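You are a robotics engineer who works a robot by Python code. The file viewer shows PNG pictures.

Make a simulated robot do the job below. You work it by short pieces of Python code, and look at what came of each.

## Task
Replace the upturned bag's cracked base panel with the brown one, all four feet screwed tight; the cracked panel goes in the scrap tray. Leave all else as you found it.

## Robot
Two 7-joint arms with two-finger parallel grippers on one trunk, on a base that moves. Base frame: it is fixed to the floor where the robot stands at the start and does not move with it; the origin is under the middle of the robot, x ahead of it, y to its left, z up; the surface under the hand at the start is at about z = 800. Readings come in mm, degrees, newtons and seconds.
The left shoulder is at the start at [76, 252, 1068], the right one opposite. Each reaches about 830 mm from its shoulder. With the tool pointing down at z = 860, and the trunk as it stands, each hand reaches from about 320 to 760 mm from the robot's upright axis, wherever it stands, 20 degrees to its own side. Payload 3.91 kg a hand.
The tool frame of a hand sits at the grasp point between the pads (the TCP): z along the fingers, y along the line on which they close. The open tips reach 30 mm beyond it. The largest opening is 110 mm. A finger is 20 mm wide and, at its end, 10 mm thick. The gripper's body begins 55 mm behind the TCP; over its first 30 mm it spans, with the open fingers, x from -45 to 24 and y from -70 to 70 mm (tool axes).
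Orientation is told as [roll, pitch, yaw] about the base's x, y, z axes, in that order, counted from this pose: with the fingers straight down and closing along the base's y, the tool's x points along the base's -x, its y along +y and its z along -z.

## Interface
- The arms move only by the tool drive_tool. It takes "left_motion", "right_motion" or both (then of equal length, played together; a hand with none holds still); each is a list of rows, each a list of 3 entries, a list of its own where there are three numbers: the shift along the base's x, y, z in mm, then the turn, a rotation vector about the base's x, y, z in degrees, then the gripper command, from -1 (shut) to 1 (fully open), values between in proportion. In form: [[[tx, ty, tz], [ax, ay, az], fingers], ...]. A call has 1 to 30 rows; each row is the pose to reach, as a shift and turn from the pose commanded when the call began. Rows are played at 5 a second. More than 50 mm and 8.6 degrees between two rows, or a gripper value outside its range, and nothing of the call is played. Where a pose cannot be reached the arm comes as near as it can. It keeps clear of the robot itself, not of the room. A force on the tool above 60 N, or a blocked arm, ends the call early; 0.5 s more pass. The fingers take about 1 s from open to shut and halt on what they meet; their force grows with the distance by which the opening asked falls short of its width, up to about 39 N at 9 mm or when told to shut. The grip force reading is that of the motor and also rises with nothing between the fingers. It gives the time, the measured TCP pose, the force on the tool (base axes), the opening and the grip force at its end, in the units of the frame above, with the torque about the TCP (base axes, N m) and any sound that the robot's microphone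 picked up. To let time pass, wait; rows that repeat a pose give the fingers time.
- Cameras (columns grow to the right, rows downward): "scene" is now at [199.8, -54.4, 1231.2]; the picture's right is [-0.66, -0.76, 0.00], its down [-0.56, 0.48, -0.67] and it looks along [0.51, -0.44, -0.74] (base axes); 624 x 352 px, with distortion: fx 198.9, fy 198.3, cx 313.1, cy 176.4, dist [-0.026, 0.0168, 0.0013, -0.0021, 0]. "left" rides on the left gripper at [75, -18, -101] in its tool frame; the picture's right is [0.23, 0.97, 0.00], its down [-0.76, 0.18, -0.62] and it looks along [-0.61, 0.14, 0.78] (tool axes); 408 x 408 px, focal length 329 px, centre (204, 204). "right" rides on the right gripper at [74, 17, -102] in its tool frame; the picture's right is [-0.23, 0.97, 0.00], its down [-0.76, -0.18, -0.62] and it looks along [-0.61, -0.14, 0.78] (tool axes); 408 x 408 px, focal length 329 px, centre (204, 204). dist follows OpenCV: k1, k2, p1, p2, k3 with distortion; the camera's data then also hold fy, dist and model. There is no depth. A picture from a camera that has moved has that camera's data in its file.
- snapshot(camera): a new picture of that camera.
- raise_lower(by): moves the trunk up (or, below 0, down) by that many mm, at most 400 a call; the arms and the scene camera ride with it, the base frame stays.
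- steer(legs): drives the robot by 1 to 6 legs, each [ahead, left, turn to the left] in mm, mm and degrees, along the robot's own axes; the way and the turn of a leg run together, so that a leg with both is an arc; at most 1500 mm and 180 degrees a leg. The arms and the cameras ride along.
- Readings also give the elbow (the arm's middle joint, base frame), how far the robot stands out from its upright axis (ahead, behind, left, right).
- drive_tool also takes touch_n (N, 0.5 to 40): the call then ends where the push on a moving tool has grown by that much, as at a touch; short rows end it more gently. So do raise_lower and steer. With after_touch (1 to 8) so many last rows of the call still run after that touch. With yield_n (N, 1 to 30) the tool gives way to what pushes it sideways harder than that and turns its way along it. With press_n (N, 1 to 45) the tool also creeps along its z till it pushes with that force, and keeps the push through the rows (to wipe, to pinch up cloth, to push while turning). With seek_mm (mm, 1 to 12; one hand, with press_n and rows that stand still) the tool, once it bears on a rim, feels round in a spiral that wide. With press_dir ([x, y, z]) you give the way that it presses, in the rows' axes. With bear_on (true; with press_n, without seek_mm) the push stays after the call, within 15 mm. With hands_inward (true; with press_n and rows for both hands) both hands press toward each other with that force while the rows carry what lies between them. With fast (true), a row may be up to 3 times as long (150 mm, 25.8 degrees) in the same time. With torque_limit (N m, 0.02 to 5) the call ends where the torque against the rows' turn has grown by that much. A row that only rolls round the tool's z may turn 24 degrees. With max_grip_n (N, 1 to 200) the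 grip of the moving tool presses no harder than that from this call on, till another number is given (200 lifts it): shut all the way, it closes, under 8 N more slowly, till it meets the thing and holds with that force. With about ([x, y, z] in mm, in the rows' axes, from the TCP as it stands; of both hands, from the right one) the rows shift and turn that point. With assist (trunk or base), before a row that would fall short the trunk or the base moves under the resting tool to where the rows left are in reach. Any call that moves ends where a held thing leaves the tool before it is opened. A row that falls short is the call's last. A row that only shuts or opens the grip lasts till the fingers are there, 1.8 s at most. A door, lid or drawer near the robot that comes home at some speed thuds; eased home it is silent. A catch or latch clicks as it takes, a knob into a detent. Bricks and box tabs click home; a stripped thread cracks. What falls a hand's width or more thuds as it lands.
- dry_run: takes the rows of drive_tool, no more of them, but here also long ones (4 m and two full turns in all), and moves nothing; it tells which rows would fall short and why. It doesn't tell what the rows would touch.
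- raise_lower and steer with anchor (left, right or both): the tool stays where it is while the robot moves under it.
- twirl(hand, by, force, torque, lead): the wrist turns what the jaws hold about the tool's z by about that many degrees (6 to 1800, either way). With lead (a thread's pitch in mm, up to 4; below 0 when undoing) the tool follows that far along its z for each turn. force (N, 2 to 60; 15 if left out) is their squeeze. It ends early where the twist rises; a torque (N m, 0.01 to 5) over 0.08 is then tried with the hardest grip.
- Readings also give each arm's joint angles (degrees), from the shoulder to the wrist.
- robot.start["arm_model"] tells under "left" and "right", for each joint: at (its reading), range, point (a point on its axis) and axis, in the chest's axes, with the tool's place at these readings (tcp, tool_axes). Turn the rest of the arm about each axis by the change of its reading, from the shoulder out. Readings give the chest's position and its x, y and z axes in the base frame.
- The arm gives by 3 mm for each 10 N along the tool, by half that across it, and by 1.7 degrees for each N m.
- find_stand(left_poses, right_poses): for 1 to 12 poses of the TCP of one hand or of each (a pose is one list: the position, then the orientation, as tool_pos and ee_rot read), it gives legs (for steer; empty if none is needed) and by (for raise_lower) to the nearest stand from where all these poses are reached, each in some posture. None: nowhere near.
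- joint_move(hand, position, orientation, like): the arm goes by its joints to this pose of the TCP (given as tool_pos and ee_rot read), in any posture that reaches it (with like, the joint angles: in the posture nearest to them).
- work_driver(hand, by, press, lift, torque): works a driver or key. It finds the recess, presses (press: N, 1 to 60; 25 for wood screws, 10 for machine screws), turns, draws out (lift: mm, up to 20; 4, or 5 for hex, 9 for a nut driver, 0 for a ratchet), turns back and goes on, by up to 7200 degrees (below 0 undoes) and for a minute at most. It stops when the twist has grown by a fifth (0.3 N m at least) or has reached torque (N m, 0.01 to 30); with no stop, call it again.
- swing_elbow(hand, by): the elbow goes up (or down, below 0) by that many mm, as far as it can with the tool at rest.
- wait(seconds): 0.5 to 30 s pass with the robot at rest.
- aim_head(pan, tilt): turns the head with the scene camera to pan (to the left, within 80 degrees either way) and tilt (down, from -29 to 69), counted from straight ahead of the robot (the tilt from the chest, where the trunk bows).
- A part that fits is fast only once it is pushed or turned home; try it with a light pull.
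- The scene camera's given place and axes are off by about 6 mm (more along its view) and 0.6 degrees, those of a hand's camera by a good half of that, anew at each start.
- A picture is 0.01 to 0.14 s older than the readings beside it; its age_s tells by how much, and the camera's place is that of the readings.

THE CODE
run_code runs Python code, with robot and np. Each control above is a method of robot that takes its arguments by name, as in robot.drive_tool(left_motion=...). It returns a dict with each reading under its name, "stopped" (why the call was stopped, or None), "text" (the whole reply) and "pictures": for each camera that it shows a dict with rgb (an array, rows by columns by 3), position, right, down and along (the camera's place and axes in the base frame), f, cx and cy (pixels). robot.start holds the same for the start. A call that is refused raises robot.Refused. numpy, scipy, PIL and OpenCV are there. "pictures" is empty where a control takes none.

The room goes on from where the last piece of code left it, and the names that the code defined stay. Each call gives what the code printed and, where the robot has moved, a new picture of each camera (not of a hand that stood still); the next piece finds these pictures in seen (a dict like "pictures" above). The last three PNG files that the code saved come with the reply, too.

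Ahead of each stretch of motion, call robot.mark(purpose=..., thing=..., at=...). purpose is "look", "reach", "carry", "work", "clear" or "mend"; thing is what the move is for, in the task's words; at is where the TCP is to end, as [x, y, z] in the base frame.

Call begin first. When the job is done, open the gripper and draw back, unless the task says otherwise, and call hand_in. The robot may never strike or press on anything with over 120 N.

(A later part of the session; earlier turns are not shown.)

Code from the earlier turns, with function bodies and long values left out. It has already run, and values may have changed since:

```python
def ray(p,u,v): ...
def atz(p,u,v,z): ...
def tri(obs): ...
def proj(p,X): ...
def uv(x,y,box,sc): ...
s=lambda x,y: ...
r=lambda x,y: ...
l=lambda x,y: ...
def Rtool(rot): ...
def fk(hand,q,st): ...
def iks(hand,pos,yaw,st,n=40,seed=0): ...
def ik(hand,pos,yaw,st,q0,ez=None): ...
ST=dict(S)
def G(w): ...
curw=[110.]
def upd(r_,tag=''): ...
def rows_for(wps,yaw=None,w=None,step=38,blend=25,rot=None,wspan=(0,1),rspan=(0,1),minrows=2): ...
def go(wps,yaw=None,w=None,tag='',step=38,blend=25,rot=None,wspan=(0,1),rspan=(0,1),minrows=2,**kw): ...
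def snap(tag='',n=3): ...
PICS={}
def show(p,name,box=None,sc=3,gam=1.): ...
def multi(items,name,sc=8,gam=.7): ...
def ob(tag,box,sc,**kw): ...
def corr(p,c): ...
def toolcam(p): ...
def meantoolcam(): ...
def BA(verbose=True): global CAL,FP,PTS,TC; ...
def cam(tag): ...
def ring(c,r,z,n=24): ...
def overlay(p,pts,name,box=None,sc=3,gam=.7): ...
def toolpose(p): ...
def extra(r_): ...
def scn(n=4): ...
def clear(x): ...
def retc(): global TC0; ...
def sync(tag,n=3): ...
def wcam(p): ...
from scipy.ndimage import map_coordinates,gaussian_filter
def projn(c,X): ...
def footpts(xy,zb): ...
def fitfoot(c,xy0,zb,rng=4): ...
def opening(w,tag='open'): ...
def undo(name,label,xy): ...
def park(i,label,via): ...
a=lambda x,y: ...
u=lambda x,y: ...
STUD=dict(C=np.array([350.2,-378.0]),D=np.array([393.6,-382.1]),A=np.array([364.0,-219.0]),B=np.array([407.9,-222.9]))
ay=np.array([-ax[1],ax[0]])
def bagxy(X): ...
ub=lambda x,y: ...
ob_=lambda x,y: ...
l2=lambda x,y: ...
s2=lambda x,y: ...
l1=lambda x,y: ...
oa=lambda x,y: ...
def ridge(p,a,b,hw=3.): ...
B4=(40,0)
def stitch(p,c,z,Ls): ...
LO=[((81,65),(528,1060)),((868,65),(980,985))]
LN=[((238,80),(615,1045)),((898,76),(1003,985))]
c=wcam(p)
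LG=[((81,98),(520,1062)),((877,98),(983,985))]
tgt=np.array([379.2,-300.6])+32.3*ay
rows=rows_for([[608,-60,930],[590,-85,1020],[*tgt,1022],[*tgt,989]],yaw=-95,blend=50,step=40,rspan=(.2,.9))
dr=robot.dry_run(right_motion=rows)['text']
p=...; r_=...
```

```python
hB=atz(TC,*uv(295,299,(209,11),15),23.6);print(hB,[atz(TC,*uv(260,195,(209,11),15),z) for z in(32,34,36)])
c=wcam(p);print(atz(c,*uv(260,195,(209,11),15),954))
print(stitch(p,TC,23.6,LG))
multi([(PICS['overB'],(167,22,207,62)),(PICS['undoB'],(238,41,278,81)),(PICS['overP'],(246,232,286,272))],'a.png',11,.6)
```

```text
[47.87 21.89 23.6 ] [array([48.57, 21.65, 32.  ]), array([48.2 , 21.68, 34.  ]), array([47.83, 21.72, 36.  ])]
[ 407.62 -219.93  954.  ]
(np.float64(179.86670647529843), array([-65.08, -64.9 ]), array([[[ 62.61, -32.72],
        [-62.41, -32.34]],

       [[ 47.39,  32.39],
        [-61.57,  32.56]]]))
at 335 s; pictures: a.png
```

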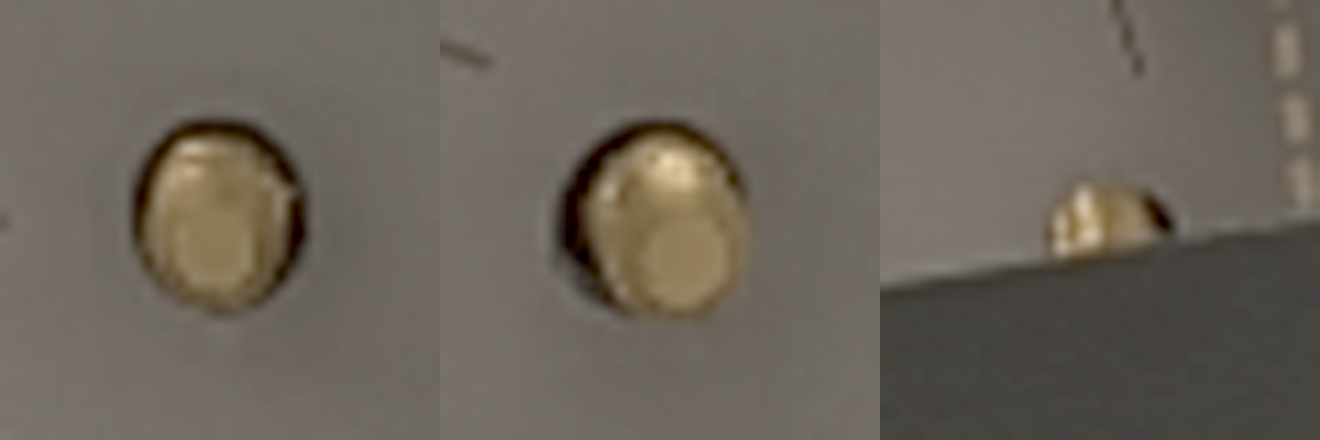

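```python
r_=upd(robot.drive_tool(right_motion=[[[-.1,.2,-z],[0,0,0],-1] for z in(2,4,6,8,10,12,14,15.5,16.5,17.5,18.5,19.5,20.5)],touch_n=4),'seat')
p=sync('seat');show(p,'a.png',(40,0,360,290),3,.7);show(scn(),'b.png',(270,100,420,250),7,.7)
multi([(p,(88,42,128,82)),(p,(209,11,249,51))],'c.png',15,.5)
```

```text
seat t 338.2 pos [384.0, -267.0, 970.8] rot [0.0, -0.3, -94.9] F [0.9, 0.1, 0.4] M [-0.04, -0.04, 0.01] w 71.1 g 33.4 stop stopped in row 13 (right hand): the force on the tool changed by as much as was asked; the commanded pose now lies on the row's line, as far along as the tool got log 0
  est seat [382.87, -266.95, 970.95] [-0.01, -0.24, -94.88]
at 338 s; pictures: scene, right, a.png, b.png, c.png
```

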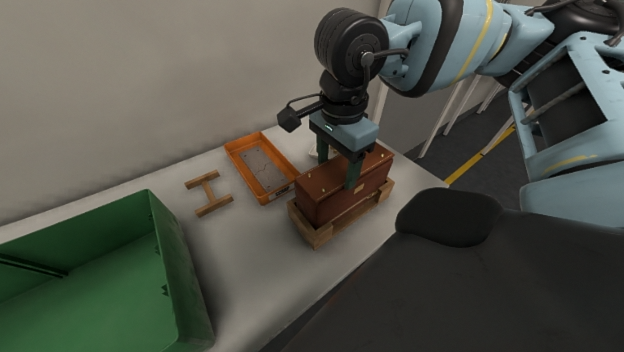

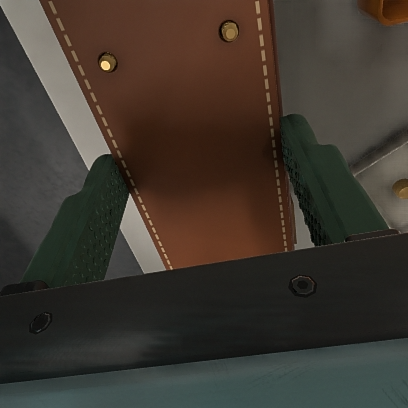

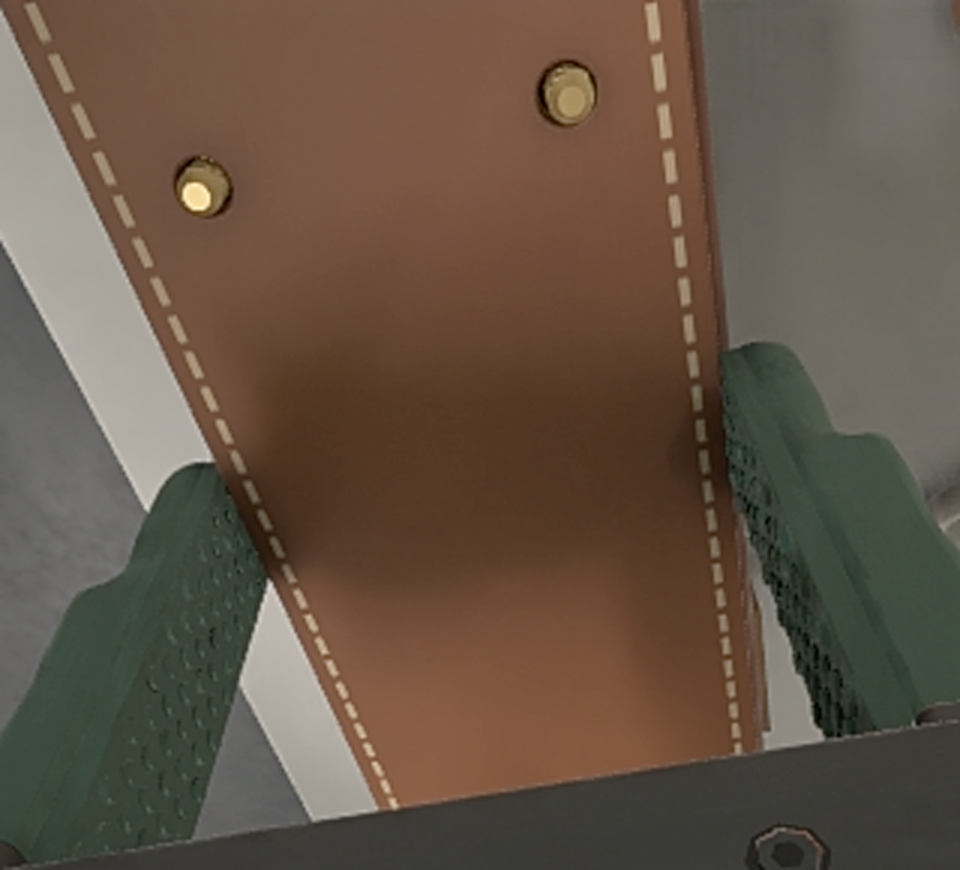

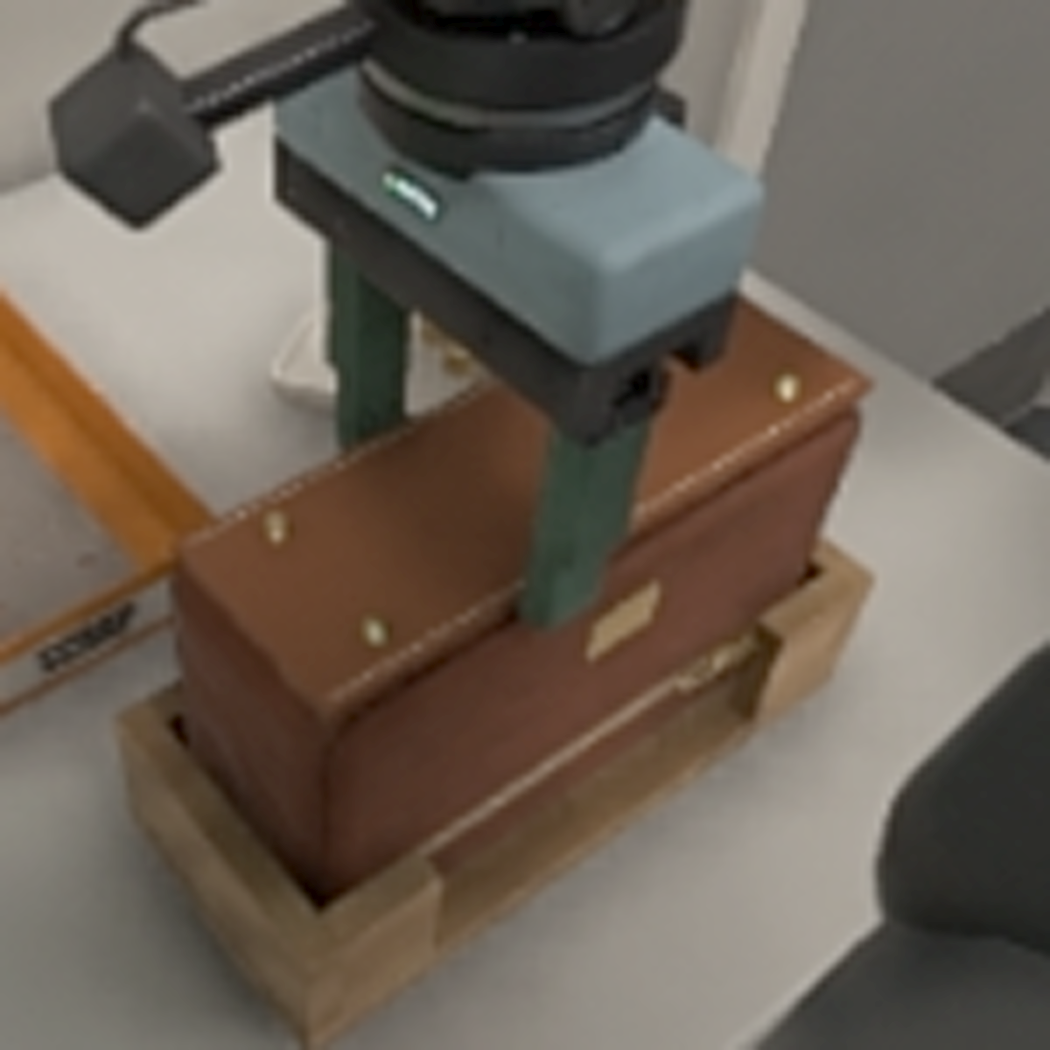

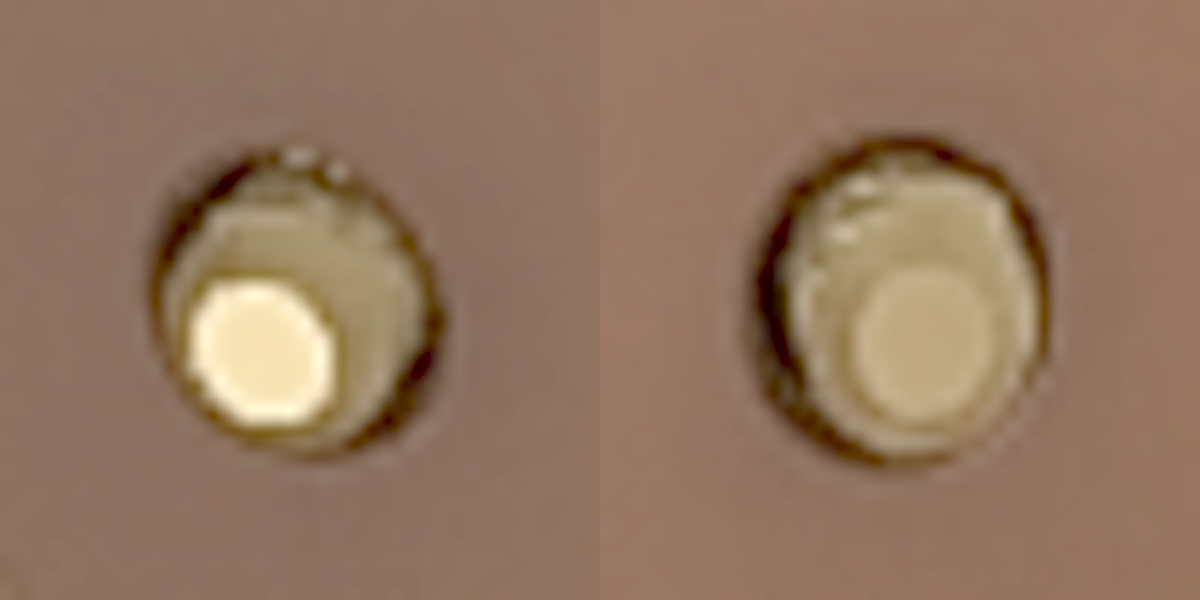

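```python
robot.mark(purpose='clear',thing='brown panel, on the bag',at=[382.5,-267,1010])
opening(82)
FLOOR=803.4
def fetch_over(i,label,wps,**kw):
    xy=PICS['set%d'%i]['Te'][:2]
    robot.mark(purpose='reach',thing=label+' in the dish',at=[*map(float,xy),834.7])
    rows=rows_for(wps+[[*xy,905],[*xy,853]],yaw=0,w=28,blend=55,step=45,**kw)
    dr=robot.dry_run(right_motion=rows)['text'];print(dr,len(rows));assert 'every row' in dr
    r_=upd(robot.drive_tool(right_motion=rows),'overF%d'%i);curw[0]=28;print(r_['right_joint angles'],r_['right_elbow'])
    p=sync('overF%d'%i);c=wcam(p);f=fitfoot(c,xy,FLOOR);print(f,xy)
    overlay(c,footpts(f,FLOOR),'a.png',(110,60,290,240),5,.8);return f
f=fetch_over(3,'foot',[[382.5,-267,1030],[525,-425,1020]],rspan=(.07,.7),wspan=(.1,.4))
show(scn(),'b.png',(270,100,420,250),7,.7)
```

```text
open t 338.8 pos [384.0, -267.0, 970.8] rot [0.0, -0.3, -94.9] F [0.2, 0.2, -0.1] M [-0.02, 0.05, 0.01] w 82.2 g 0.0 stop None log 0
every row is in reach 29
overF3 t 344.9 pos [534.0, -438.8, 852.5] rot [-0.2, 0.1, -0.3] F [-1.8, -0.8, -0.8] M [0.0, 0.01, 0.03] w 28.1 g 0.1 stop None log 0
[127.3, 64.6, -102.1, 89.9, -87.7, 83.1, -154.9] [245.2, -540.5, 1078.7]
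  est overF3 [534.24, -439.24, 852.52] [-0.18, 0.12, -0.24]
[ 535.48 -439.21] [ 535.36 -439.15]
at 345 s; pictures: scene, right, a.png, b.png
```

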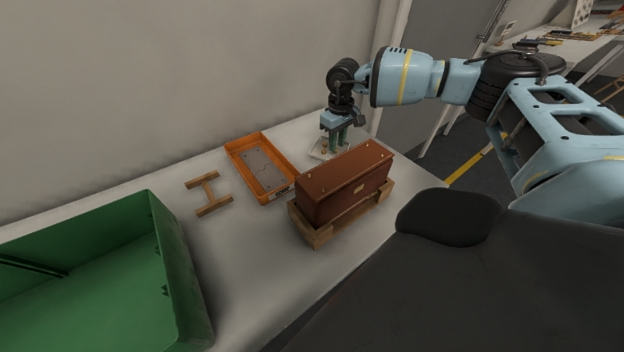

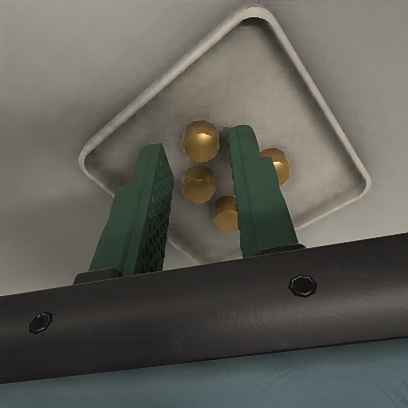

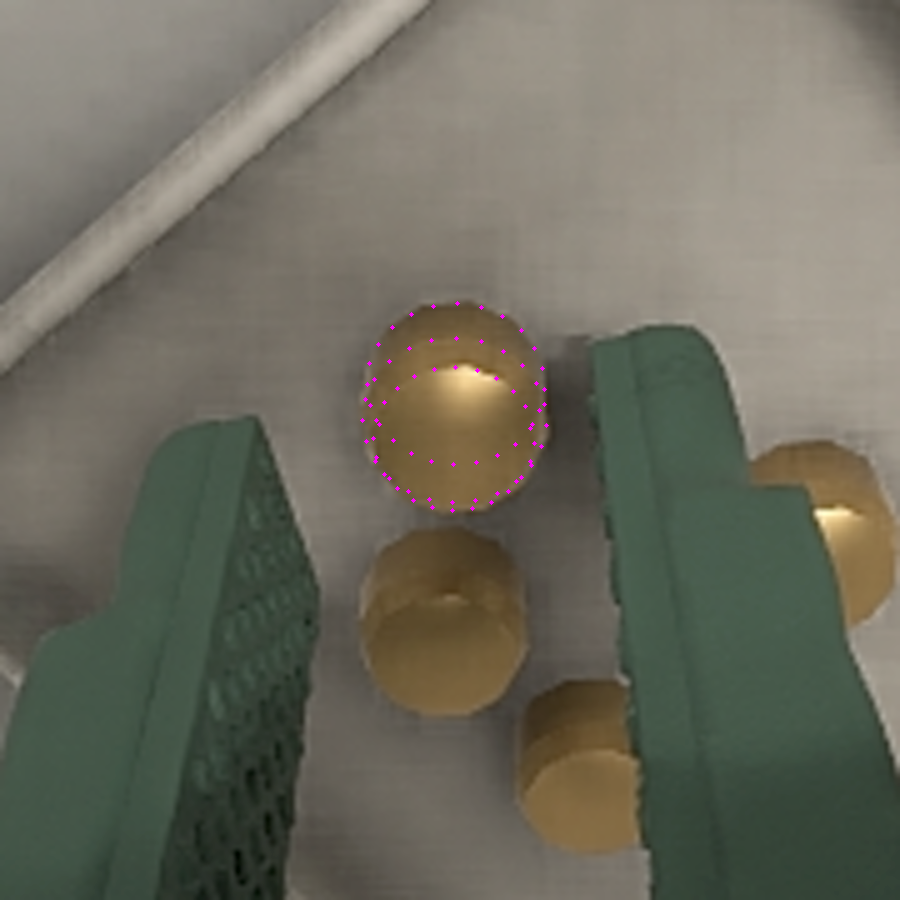

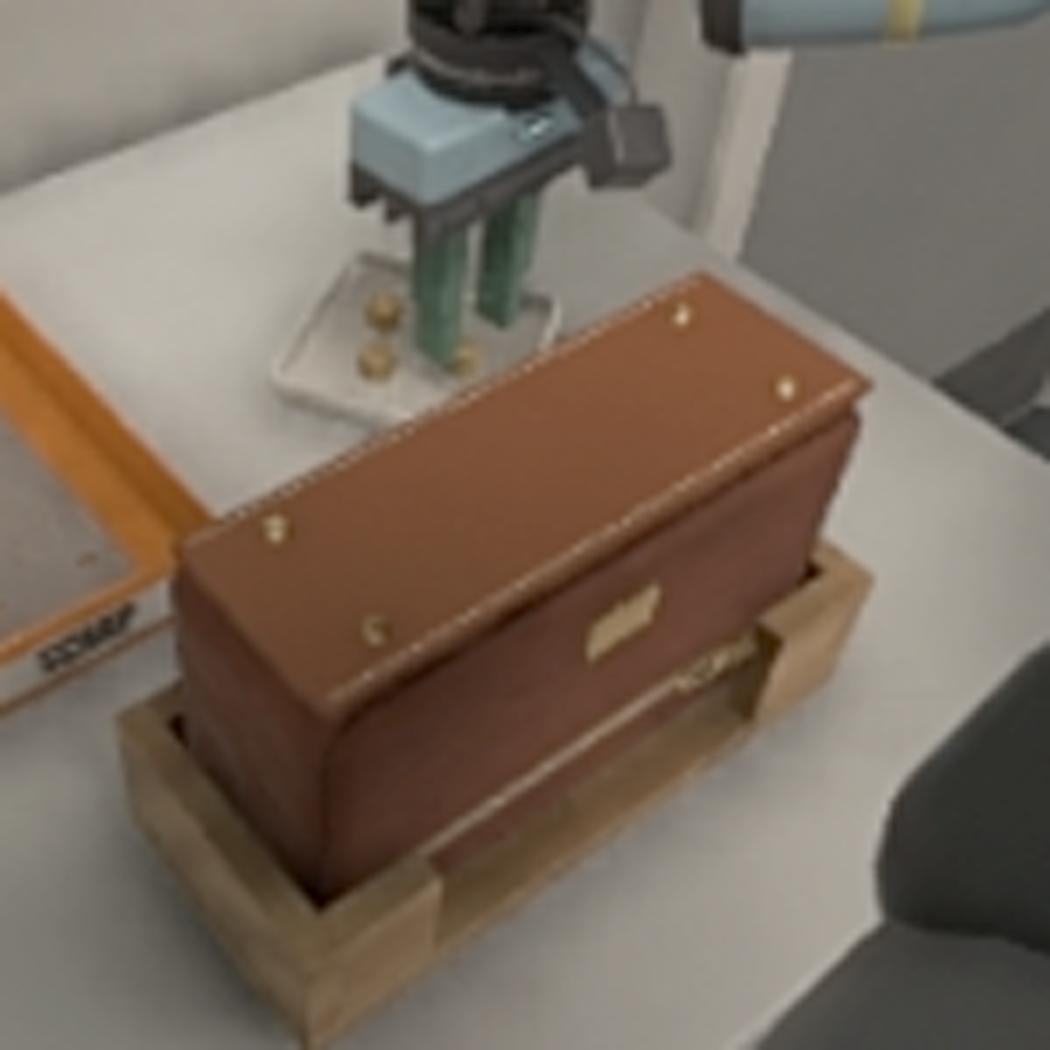

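```python
def fuse(p,pred,wt=.5):
    p['Te']=(1-wt)*p['Te']+wt*np.array(pred);ST['right_tool_pos']=p['Te'].round(2).tolist();return p
def inhand(p,zb):
    q=dict(p);q['Te']=np.zeros(3);q['rote']=np.zeros(3);c=wcam(q);return fitfoot(c,[0,0],-zb,2.4),c
def pick(i,f):
    r_=go([[*f,834.7]],yaw=0,tag='atF%d'%i,minrows=4)
    p=fuse(sync('atF%d'%i),[*f,834.7]);zb=p['Te'][2]-FLOOR;e,_=inhand(p,zb);print('foot from tool',e,zb)
    assert np.linalg.norm(e)<2.2 and r_['right_wrist_force'][2]<3
    curw[0]=0;ex=float(e[0]) if abs(e[0])>.4 else 0.
    upd(robot.drive_tool(right_motion=([[[ex,0,0],[0,0,0],G(24)]] if ex else [])+[[[ex,0,0],[0,0,0],-1]],max_grip_n=20),'gripF')
    p=sync('gripF%d'%i);print('in hand',inhand(p,zb)[0]);assert 15<ST['right_grip_width']<19
    return zb
def bring(name,label):
    T=ST['right_tool_pos'];xy=STUD[name]
    robot.mark(purpose='carry',thing=label+' onto its stud',at=[*map(float,xy),982])
    v=np.array(T[:2])+(xy-T[:2])/np.linalg.norm(xy-T[:2])*20
    rows=rows_for([[T[0],T[1],905],[*v,1025],[*xy,1025],[*xy,1008]],yaw=0,blend=55,step=45)
    dr=robot.dry_run(right_motion=rows)['text'];print(dr,len(rows));assert 'every row' in dr
    r_=upd(robot.drive_tool(right_motion=rows),'hov'+name);print(r_['right_joint angles'],r_['right_elbow'])
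    p=fuse(sync('hov'+name,5),[*xy,1008],.4);e,c=inhand(p,zb);print('in hand',e)
    overlay(c,footpts(e,-zb),'a.png',(160,105,240,190),13,.7);return p,e
zb=pick(3,f)
p,e=bring('B','first foot')
```

```text
atF3 t 346.1 pos [535.4, -438.7, 833.1] rot [-0.1, 0.1, -0.3] F [0.7, -0.9, 0.8] M [-0.02, 0.03, 0.01] w 28.1 g 0.0 stop None log 0
  est atF3 [535.55, -439.2, 833.29] [-0.1, 0.09, -0.21]
foot from tool [-0.51 -0.24] 30.595000000000027
gripF t 347.3 pos [534.7, -440.1, 835.5] rot [-0.1, 0.1, 0.3] F [0.7, 0.2, 1.0] M [-0.02, 0.02, 0.01] w 16.5 g 18.6 stop None log 0
  est gripF3 [534.84, -441.12, 835.28] [-0.16, 0.12, 0.35]
in hand [-0.48  0.08]
every row is in reach 14
hovB t 350.6 pos [407.1, -222.2, 1007.1] rot [0.2, 0.1, 0.0] F [-0.7, 0.7, -0.2] M [0.03, 0.02, -0.02] w 16.5 g 17.8 stop None log 0
[145.5, 53.2, -92.9, 123.3, -69.1, 95.5, -109.1] [279.2, -500.0, 1157.4]
  est hovB [406.9, -222.16, 1007.51] [0.24, 0.15, -0.07]
in hand [ 0.99 -1.42]
at 351 s; pictures: scene, right, a.png
```

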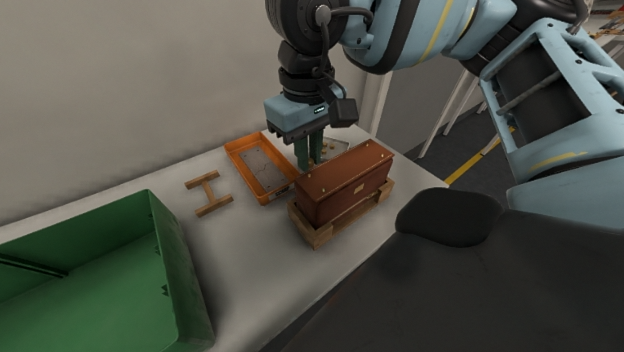

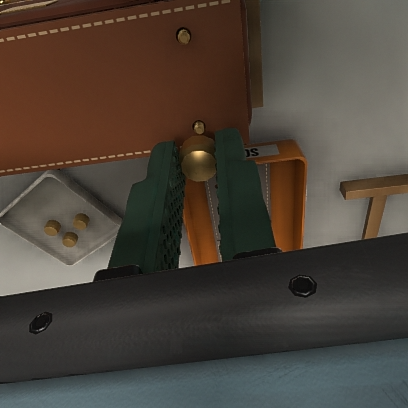

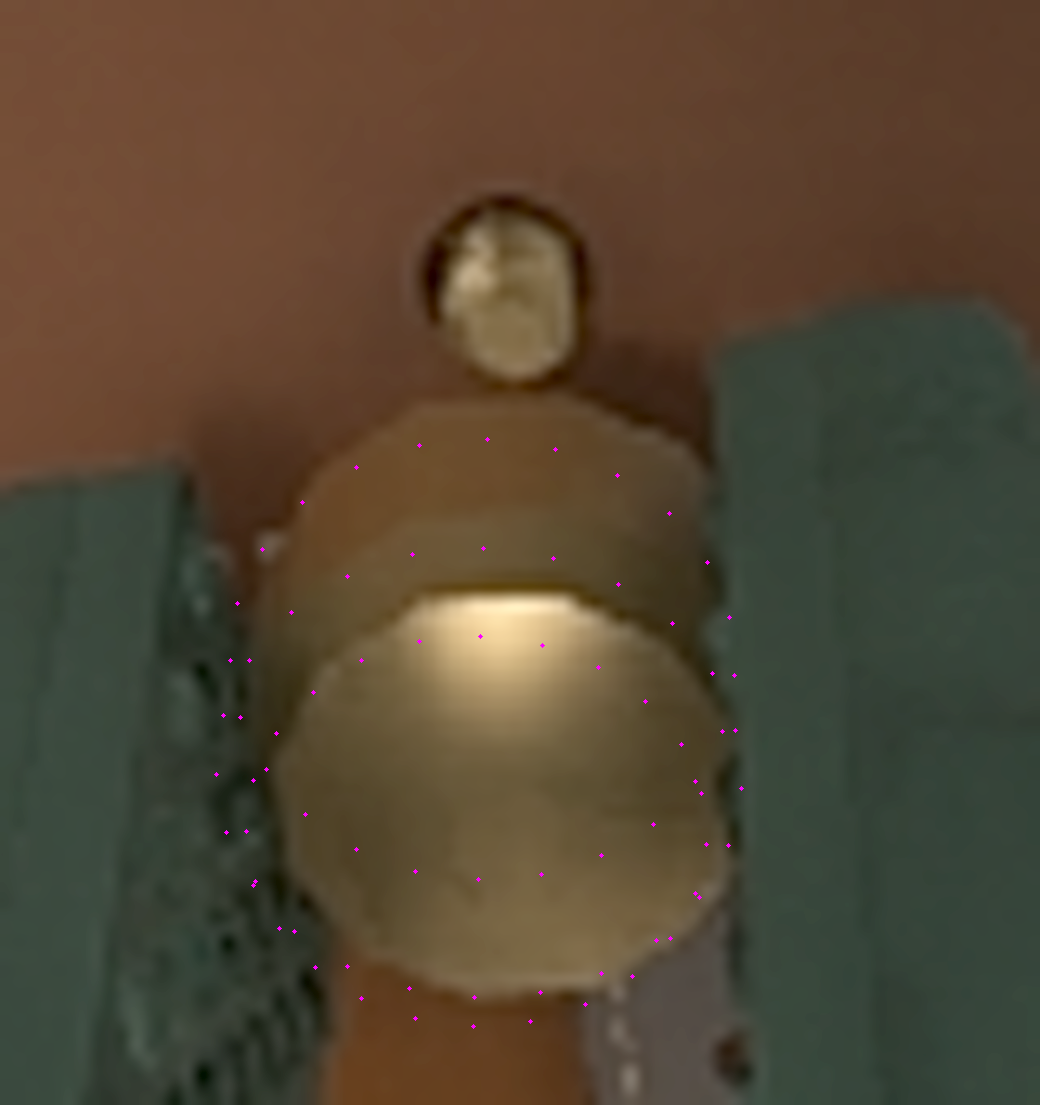

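```python
B13=(160,105)
c=wcam(p);print(atz(c,*uv(505,280,B13,13),947.2),[atz(c,*uv(517,332,B13,13),z) for z in(951,952,953,954)])
print([atz(TC,*uv(503,794,B13,13),z) for z in(19,19.6,20.3,21)])
cs_=wcam(PICS['seat'])
print([(z,np.linalg.norm(atz(TC,*uv(262,352,(88,42),15),z)-atz(TC,*uv(322,343,(209,11),15),z))) for z in(17,18,19)],np.linalg.norm(atz(TC,*uv(297,305,(88,42),15),23.6)-atz(TC,*uv(297,301,(209,11),15),23.6)))
```

```text
[ 407.75 -223.16  947.2 ] [array([ 408.3 , -222.76,  951.  ]), array([ 407.83, -222.64,  952.  ]), array([ 407.36, -222.52,  953.  ]), array([ 406.9 , -222.39,  954.  ])]
[array([ 0.81, -0.06, 19.  ]), array([ 0.45, -0.16, 19.6 ]), array([ 0.02, -0.28, 20.3 ]), array([-0.4 , -0.39, 21.  ])]
[(17, np.float64(43.30341330854232)), (18, np.float64(43.67223812437047)), (19, np.float64(44.04106294019862))] 44.08516895147043
at 351 s; pictures: none, as the robot has not moved
```

```python
def seton(name,p,stud,e):
    R=Rtool(p['rote']);foot=p['Te']+R@np.array([-e[0],e[1],zb]);d=np.array(stud[:2])-foot[:2];dz=986-p['Te'][2];print('shift',d)
    rows=[[[d[0]*g,d[1]*g,dz*f],[0,0,0],-1] for f,g in((.15,.4),(.38,.8),(.61,1),(.84,1),(1,1))]+[[[d[0],d[1],dz-k],[0,0,0],-1] for k in np.arange(1.2,11,1.2)]
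    r_=upd(robot.drive_tool(right_motion=rows,touch_n=3),'on'+name);return sync('on'+name)
p=seton('B',p,[407.8,-222.65],[-.3,-.1]);show(p,'a.png',(110,20,290,240),5,.7)
```

```text
shift [ 0.88 -0.22]
onB t 353.4 pos [408.6, -221.5, 980.9] rot [0.1, 0.1, 0.0] F [0.0, -0.1, -0.6] M [-0.02, 0.01, -0.01] w 16.5 g 18.4 stop stopped in row 12 (right hand): the force on the tool changed by as much as was asked; the commanded pose now lies on the row's line, as far along as the tool got log 0
  est onB [408.27, -222.04, 980.66] [0.13, 0.12, -0.0]
at 353 s; pictures: scene, right, a.png
```

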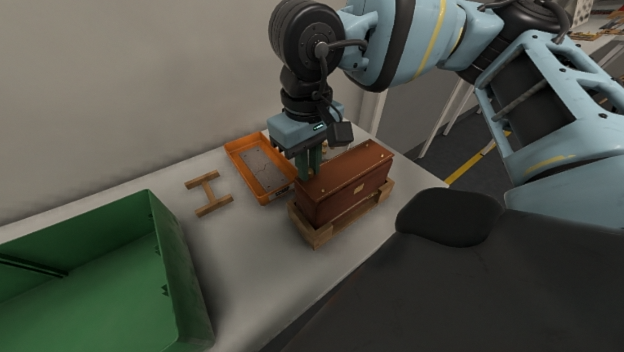

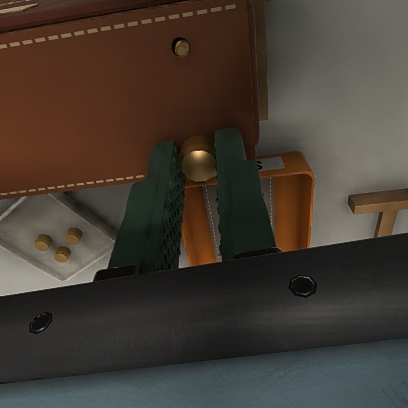

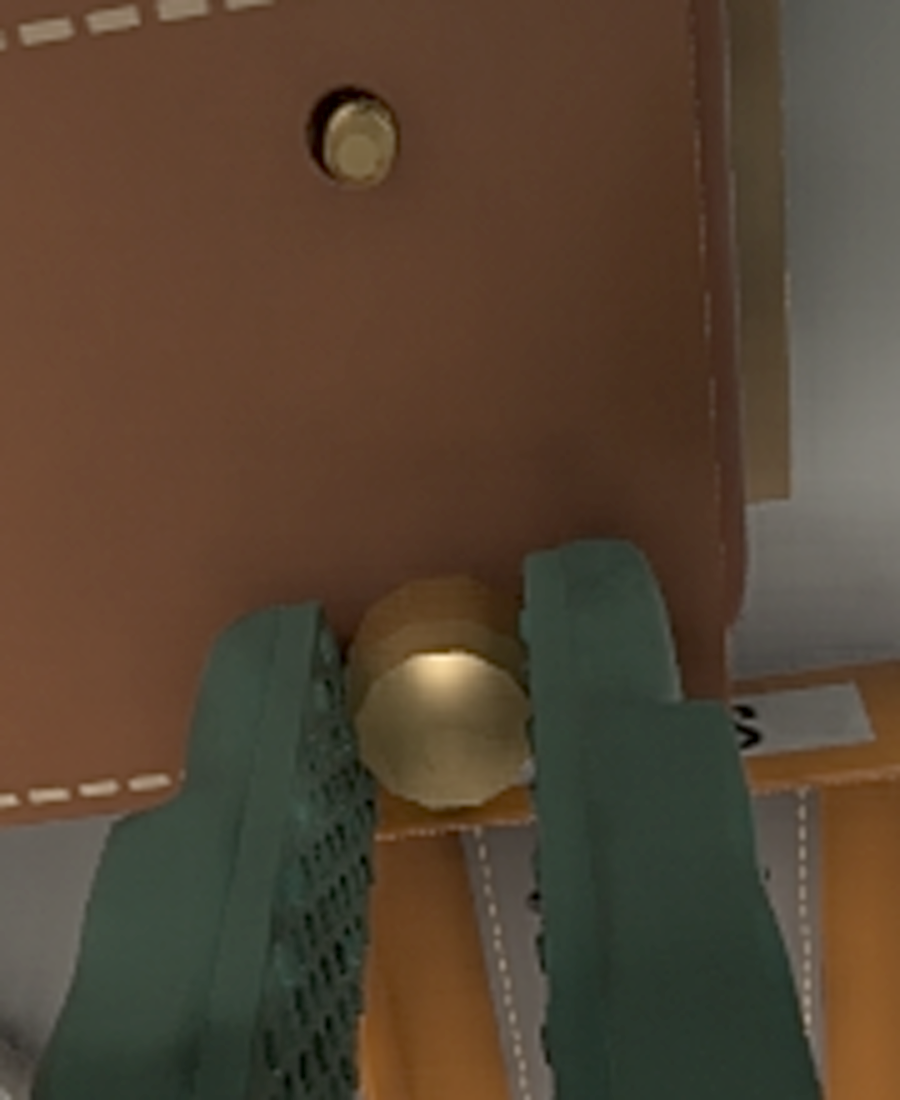

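```python
def start_thread(name,label):
    robot.mark(purpose='work',thing=label+': screw on tight',at=[*map(float,STUD[name]),978])
    zt=Rtool(ST['right_ee_rot'])[:,2]
    rows=[[[0,0,0],(zt*a).tolist(),-1] for a in(0,8,24,46,68,90,112,134,156,172,180)]
    r_=upd(robot.drive_tool(right_motion=rows,press_n=3,torque_limit=.2),'start'+name);extra(r_);sync('start'+name)
    return r_
r_=start_thread('B','first foot');print(r_['text'][-700:])
if not r_['stopped']:
    r_=upd(robot.drive_tool(right_motion=[[[0,0,2.2],[0,0,0],-1]]*3),'pull');print(r_.get('right_mean force'));p=sync('pullB')
show(p,'a.png',(110,20,290,240),4,.7)
```

```text
startB t 356.4 pos [408.5, -221.5, 980.4] rot [0.0, -0.3, 179.8] F [0.6, 1.4, 3.1] M [-0.01, 0.0, -0.01] w 16.5 g 18.2 stop None log 0
{'stopped': None, "right joints allow a turn about the tool's z of": [100.0, -240.0]}
  est startB [408.83, -220.49, 980.72] [-0.04, -0.29, 179.82]
 93.7, 119.9, -112.4, 73.9]
left_elbow: [336.9, 385.9, 1225.2]
right_tool_pos: [408.5, -221.5, 980.4]
right_ee_rot: [0.0, -0.3, 179.8]
right_wrist_force: [0.6, 1.4, 3.1]
right_torque: [-0.01, 0.0, -0.01]
right_grip_width: 16.5
right_grasp_force: 18.2
right_joint angles: [146.2, 53.4, -98.7, 124.9, -71.7, 91.0, 70.8]
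right_elbow: [279.4, -501.2, 1156.9]
right joints allow a turn about the tool's z of: [100.0, -240.0]
trunk travel left (down, up): [-332.0, 182.0]
robot x, y, heading: [-0.6, 5.3, -0.1]
stands out: [509.0, 310.0, 457.0, 569.0]
chest position: [58.0, -0.8, 1080.0]
chest axes: [[0.8497, -0.0001, -0.5272], [0.0, 1.0, -0.0001], [0.5272, 0.0001, 0.8497]]
head pan, tilt: [-40.9, 47.6]
pull t 357.0 pos [408.3, -221.8, 981.3] rot [-0.1, -0.3, 179.8] F [0.0, 0.8, -2.1] M [0.06, -0.03, 0.03] w 16.5 g 18.2 stop None log 0
[-0.19, -0.45, -2.32]
  est pullB [408.58, -220.74, 981.16] [-0.12, -0.27, 179.79]
at 357 s; pictures: scene, right, a.png
```

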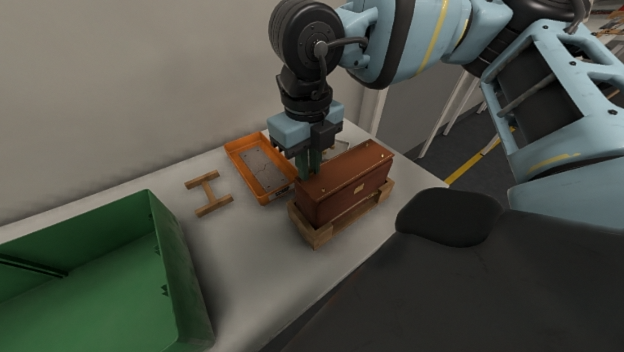

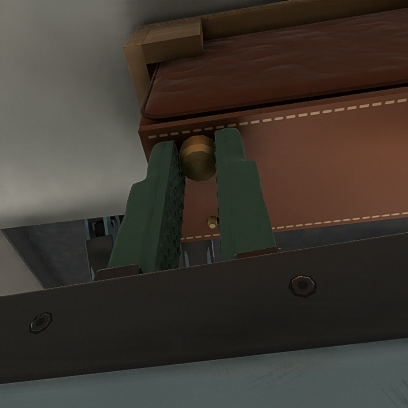

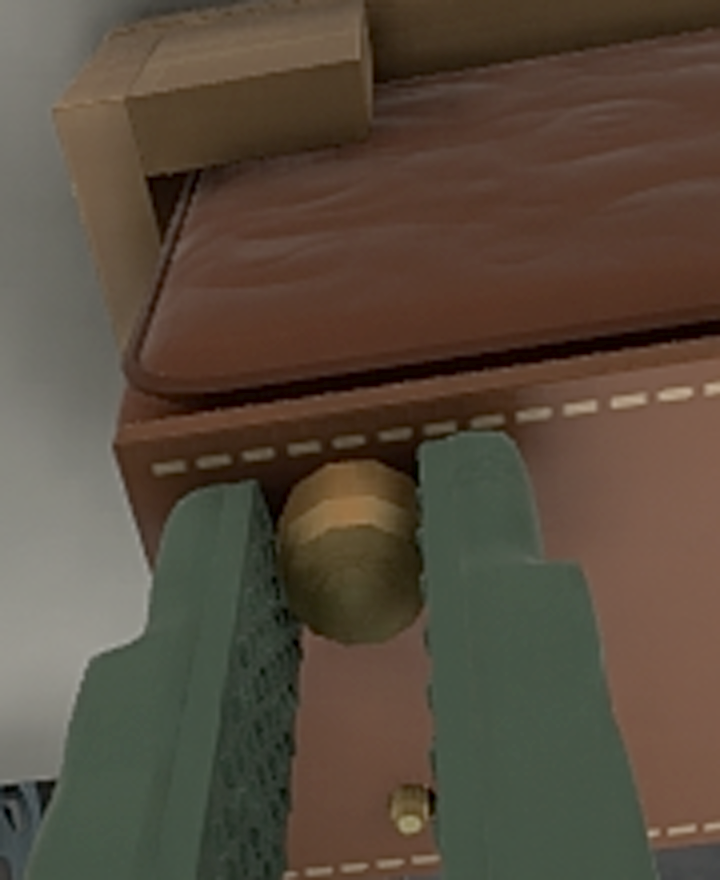

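```python
upd(robot.drive_tool(right_motion=[[[0,0,-.8],[0,0,0],-1]],max_grip_n=200),'relax')
r_=upd(robot.twirl(hand='right',by=1800,force=15,torque=0.3,lead=0.7),'tightB');extra(r_)
p=sync('tightB');show(p,'a.png',(110,60,290,240),5,.7)
```

```text
relax t 357.5 pos [408.6, -221.5, 981.0] rot [-0.1, -0.3, 179.8] F [-0.6, 0.7, -1.5] M [0.01, 0.01, -0.01] w 16.1 g 39.1 stop None log 0
tightB t 426.1 pos [407.1, -221.3, 978.8] rot [-0.3, -0.1, -130.6] F [0.1, 0.0, -0.5] M [0.0, -0.01, 0.01] w 26.6 g 0.1 stop it turns too hard, or the strokes slip, at about 0.26 N m log 0
{'stopped': 'it turns too hard, or the strokes slip, at about 0.26 N m', 'fingers rolled': 1379.0, 'strokes': 11}
  est tightB [407.66, -221.05, 978.81] [-0.26, -0.13, -130.59]
at 426 s; pictures: scene, right, a.png
```

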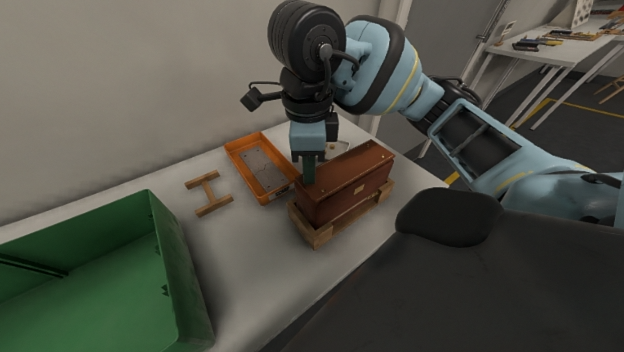

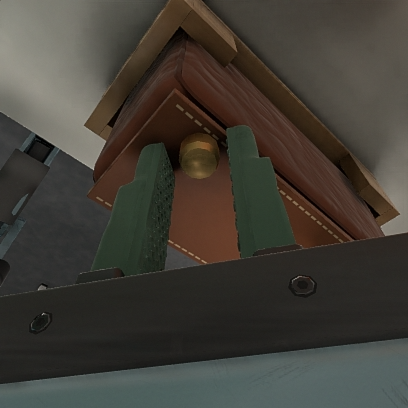

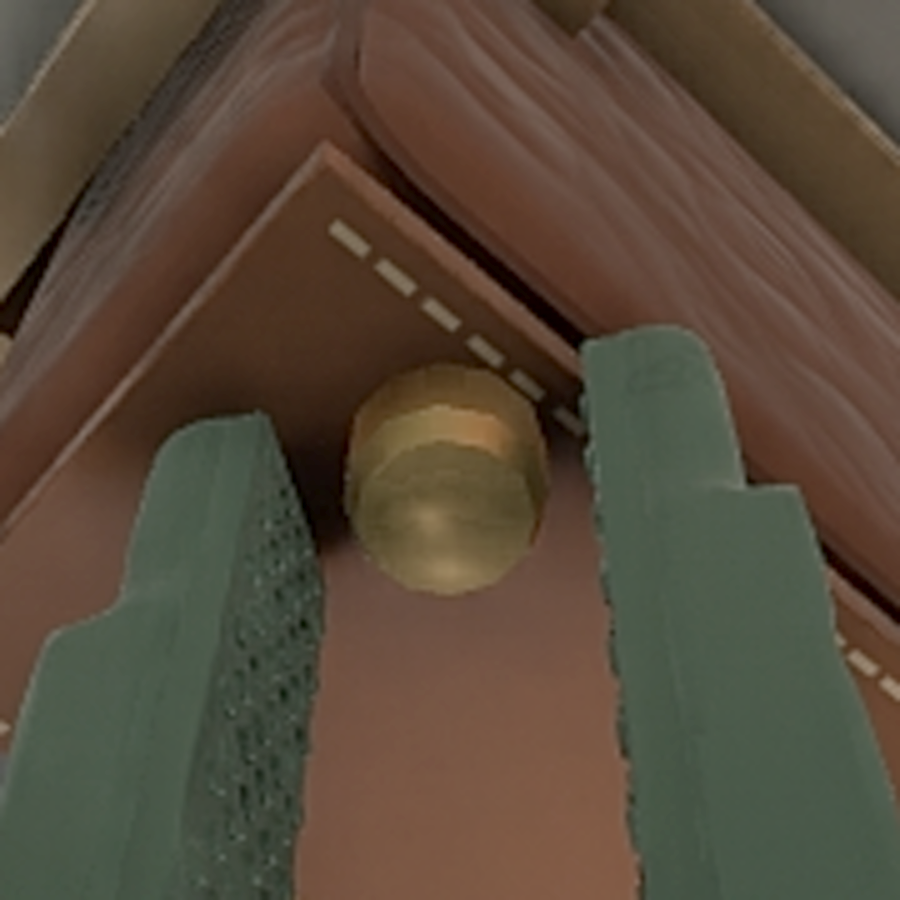

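```python
c=wcam(p);B5=(110,60)
cor=atz(c,*uv(324,153,B5,5),947.2);print('corner',cor,bagxy(cor))
for z in(958.2,959.2,960.2): X=atz(c,*uv(446,518,B5,5),z);print(z,X,bagxy(X)-bagxy(cor))
print('old, tight foot A from its corner',bagxy([364.37,-218.73])-bagxy([351.92,-191.7]),' C',bagxy([349.95,-376.9])-bagxy(PTS['p_c3']))
print(ST['right_joint angles'],ST['right_elbow'])
xy=PICS['set2']['Te'][:2]
rows=rows_for([[407.6,-221,1025],[545,-395,1020],[*xy,905],[*xy,853]],yaw=0,w=28,blend=55,step=45,rspan=(.02,.9))
print(len(rows),max(np.linalg.norm(np.diff([r[1] for r in rows],axis=0),axis=1)),robot.dry_run(right_motion=rows)['text'])
```

```text
corner [ 424.7  -196.37  947.2 ] [ 36.43 107.75]
958.2 [ 408.33 -220.43  958.2 ] [-14.18 -25.4 ]
959.2 [ 408.85 -220.08  959.2 ] [-13.7  -25.01]
960.2 [ 409.36 -219.73  960.2 ] [-13.22 -24.62]
old, tight foot A from its corner [ 14.78 -25.83]  C [14.41 25.78]
[108.6, 47.8, -54.5, 125.1, -82.0, 116.0, 27.0] [316.9, -481.1, 1028.6]
28 7.936386279746997 every row is in reach
at 426 s; pictures: scene
```

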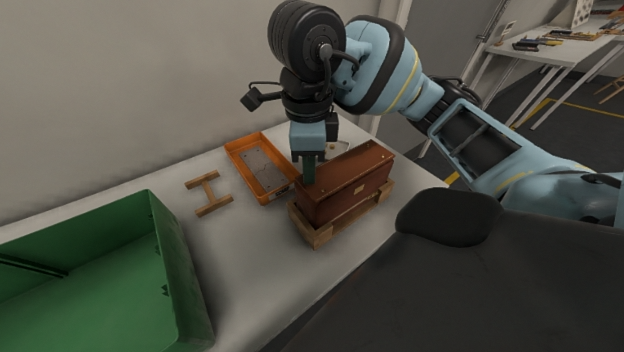

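```python
def elbow_up():
    ez=ST['right_elbow'][2]
    if ez<1095:
        r_=upd(robot.swing_elbow(hand='right',by=float(1135-ez)),'elbow');print(r_['right_joint angles'],r_['right_elbow'])
def leave(label):
    T=ST['right_tool_pos'];curw[0]=27
    robot.mark(purpose='clear',thing=label+', screwed tight',at=[T[0],T[1],1003])
    if ST['right_elbow'][2]<1095:
        go([[T[0],T[1],1003]],tag='up',minrows=2);elbow_up();sync('tmp')
    return T
T=leave('first foot')
f=fetch_over(2,'second foot',[[T[0],T[1],1028],[545,-395,1020]],rspan=(.0,.88))
zb=pick(2,f)
p,e=bring('C','second foot')
show(p,'a.png',(160,105,240,190),13,.7)
```

```text
up t 427.0 pos [408.3, -222.5, 1003.5] rot [-0.3, -0.1, -130.6] F [1.0, 0.1, -0.5] M [0.0, 0.0, 0.01] w 26.6 g 0.0 stop None log 0
elbow t 428.3 pos [408.2, -222.3, 1003.2] rot [-0.3, -0.2, -130.6] F [-0.2, 0.2, 1.0] M [0.0, 0.04, -0.01] w 26.6 g 0.1 stop None log 0
[138.0, 53.2, -85.2, 123.5, -71.6, 99.3, 22.7] [289.9, -499.2, 1135.3]
  est tmp [407.56, -221.29, 1003.78] [-0.28, -0.15, -130.54]
every row is in reach 28
overF2 t 434.2 pos [556.6, -408.2, 853.1] rot [0.1, 0.1, -0.3] F [-0.3, 0.3, 0.7] M [-0.04, 0.01, 0.0] w 26.6 g 0.1 stop None log 0
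[115.8, 59.2, -86.1, 86.5, -92.8, 88.6, -152.5] [269.8, -525.4, 1052.5]
  est overF2 [557.09, -408.69, 853.07] [0.13, 0.07, -0.34]
[ 557.95 -407.91] [ 557.3  -407.91]
atF2 t 435.3 pos [558.4, -408.8, 833.7] rot [0.1, 0.0, 0.2] F [0.0, -0.2, 0.0] M [0.0, 0.0, 0.01] w 26.6 g 0.1 stop None log 0
  est atF2 [558.36, -408.34, 833.95] [0.11, 0.05, 0.24]
foot from tool [-0.62  0.6 ] 30.925000000000068
gripF t 436.4 pos [558.5, -408.7, 833.7] rot [0.1, 0.0, 0.2] F [-0.5, -0.3, 0.1] M [0.02, 0.02, 0.03] w 16.9 g 18.9 stop None log 0
  est gripF2 [558.43, -408.29, 833.96] [0.11, 0.04, 0.24]
in hand [-0.74 -0.19]
every row is in reach 13
hovC t 439.3 pos [349.2, -377.9, 1008.2] rot [0.1, 0.1, 0.2] F [0.0, -0.6, 0.1] M [-0.03, 0.03, 0.0] w 16.8 g 18.6 stop None log 0
[133.0, 83.0, -75.1, 129.4, -71.7, 108.9, -130.6] [140.6, -580.3, 1090.9]
  est hovC [349.91, -378.32, 1008.92] [0.08, 0.09, 0.18]
in hand [-2.14 -0.65]
at 439 s; pictures: scene, right, a.png
```

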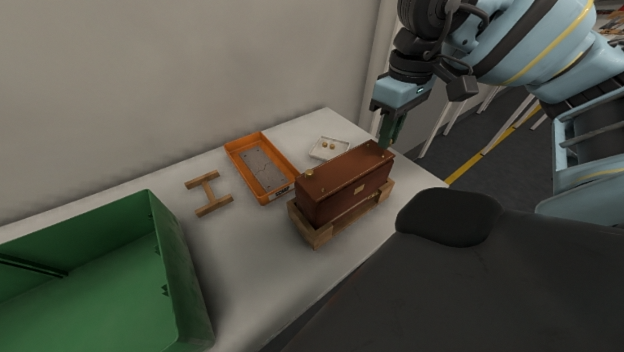

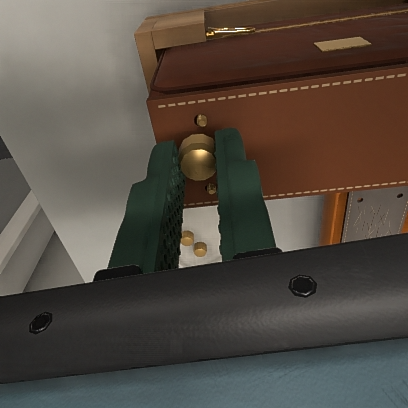

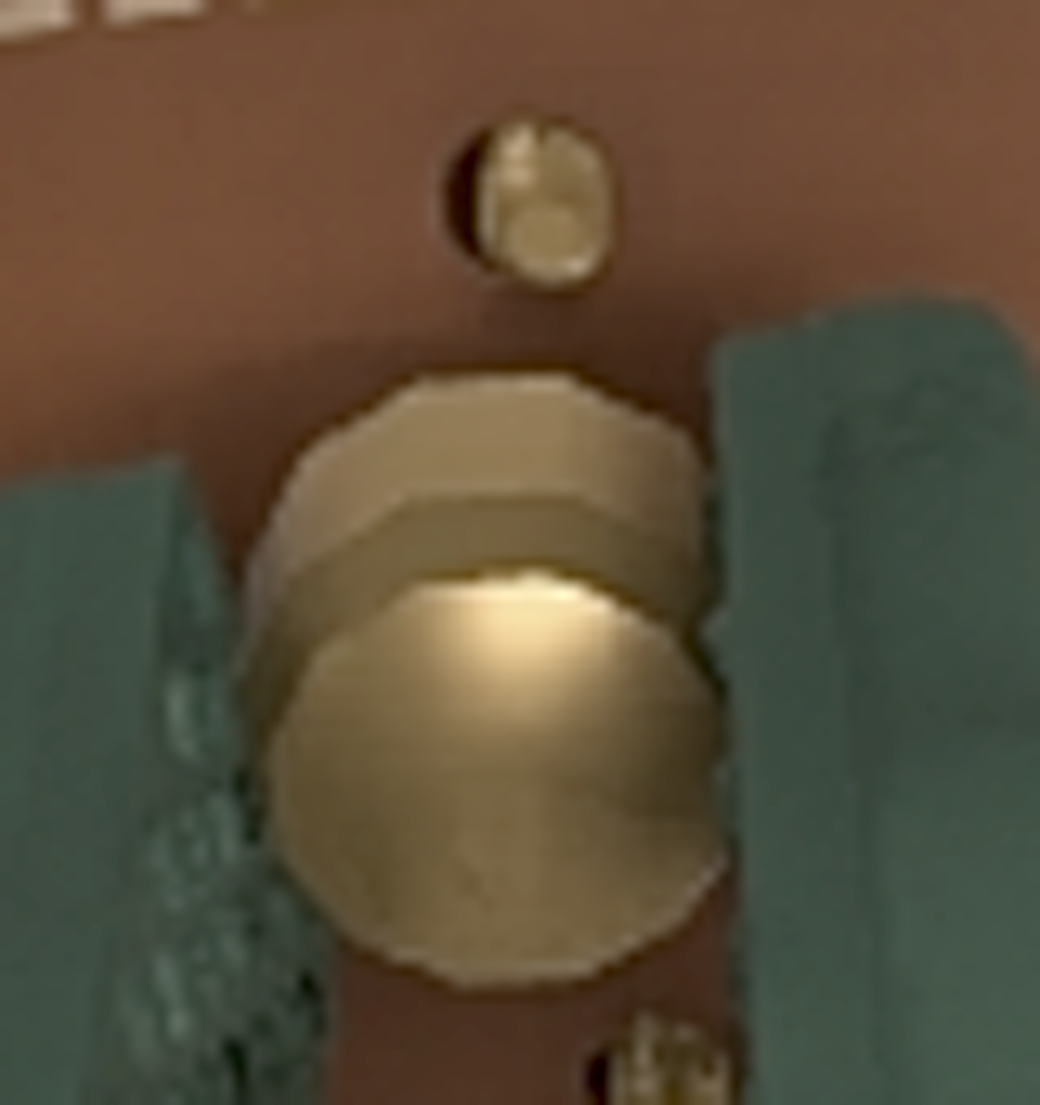

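```python
def aim(p,tip,top):
    st=atz(wcam(p),*uv(*tip,B13,13),952.1);ft=atz(TC,*uv(*top,B13,13),zb-11);print('stud',st,'foot in tool',ft);return st,[-ft[0],ft[1]]
def pull(name):
    r_=upd(robot.drive_tool(right_motion=[[[0,0,2.2],[0,0,0],-1]]*3,max_grip_n=200),'pull');print(r_.get('right_mean force'));sync('pull'+name);return r_['right_mean force'][2]
st,e=aim(p,(543,232),(498,782))
p=seton('C',p,st,e);print('foot bottom',p['Te'][2]-zb)
if p['Te'][2]-zb<951.0:
    r_=start_thread('C','second foot')
    if not r_['stopped']: fz=pull('C')
```

```text
stud [ 347.07 -376.64  952.1 ] foot in tool [ 0.74 -0.27 19.93]
shift [-2.17  1.78]
onC t 442.1 pos [347.7, -376.0, 980.0] rot [0.1, 0.0, 0.2] F [0.7, 0.5, -0.3] M [-0.01, 0.0, -0.01] w 16.8 g 18.5 stop stopped in row 11 (right hand): the force on the tool changed by as much as was asked; the commanded pose now lies on the row's line, as far along as the tool got log 0
  est onC [347.51, -376.67, 980.61] [0.07, 0.01, 0.19]
foot bottom 949.685
startC t 445.1 pos [347.5, -376.0, 979.5] rot [-0.3, -0.1, 179.9] F [0.6, -0.3, 3.1] M [-0.01, 0.02, -0.01] w 16.8 g 18.9 stop None log 0
{'stopped': None, "right joints allow a turn about the tool's z of": [120.0, -220.0]}
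  est startC [348.25, -375.98, 979.35] [-0.29, -0.03, 179.88]
pull t 445.9 pos [347.5, -375.7, 980.1] rot [-0.2, -0.1, 179.9] F [0.7, -0.9, -2.2] M [-0.1, 0.02, 0.01] w 16.1 g 39.1 stop None log 0
[1.13, -0.37, -2.7]
  est pullC [348.11, -374.19, 980.05] [-0.2, -0.04, 179.83]
at 446 s; pictures: scene, right
```

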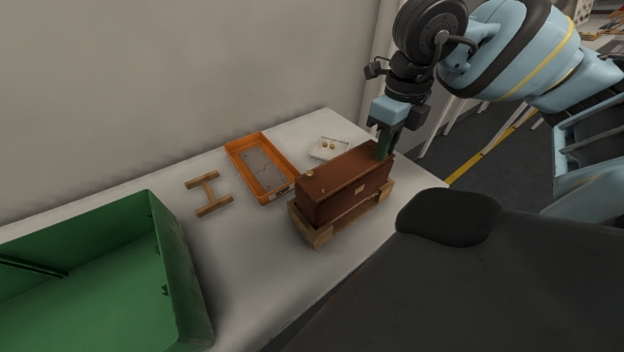

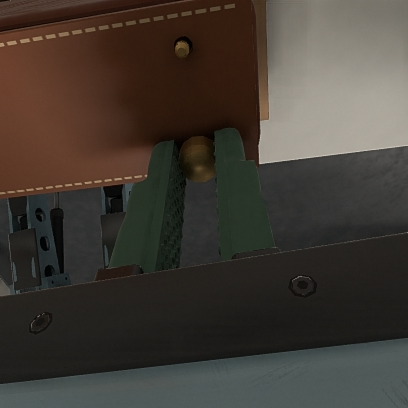

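```python
r_=upd(robot.twirl(hand='right',by=1800,force=15,torque=0.3,lead=0.7),'tightC');extra(r_);print(r_['right_joint angles'],r_['right_elbow'])
p=sync('tightC');show(p,'a.png',(110,60,290,240),5,.7)
```

```text
tightC t 507.7 pos [347.9, -375.1, 979.8] rot [-0.3, 0.1, 151.9] F [0.0, 0.0, -0.4] M [0.01, 0.0, -0.02] w 27.1 g 0.1 stop it turns too hard, or the strokes slip, at about 0.26 N m log 0
{'stopped': 'it turns too hard, or the strokes slip, at about 0.26 N m', 'fingers rolled': 1258.0, 'strokes': 11}
[81.4, 79.2, -24.7, 132.2, -77.7, 113.1, 79.5] [150.7, -578.5, 1042.9]
  est tightC [348.54, -374.09, 980.11] [-0.3, 0.1, 151.93]
at 508 s; pictures: scene, right, a.png
```

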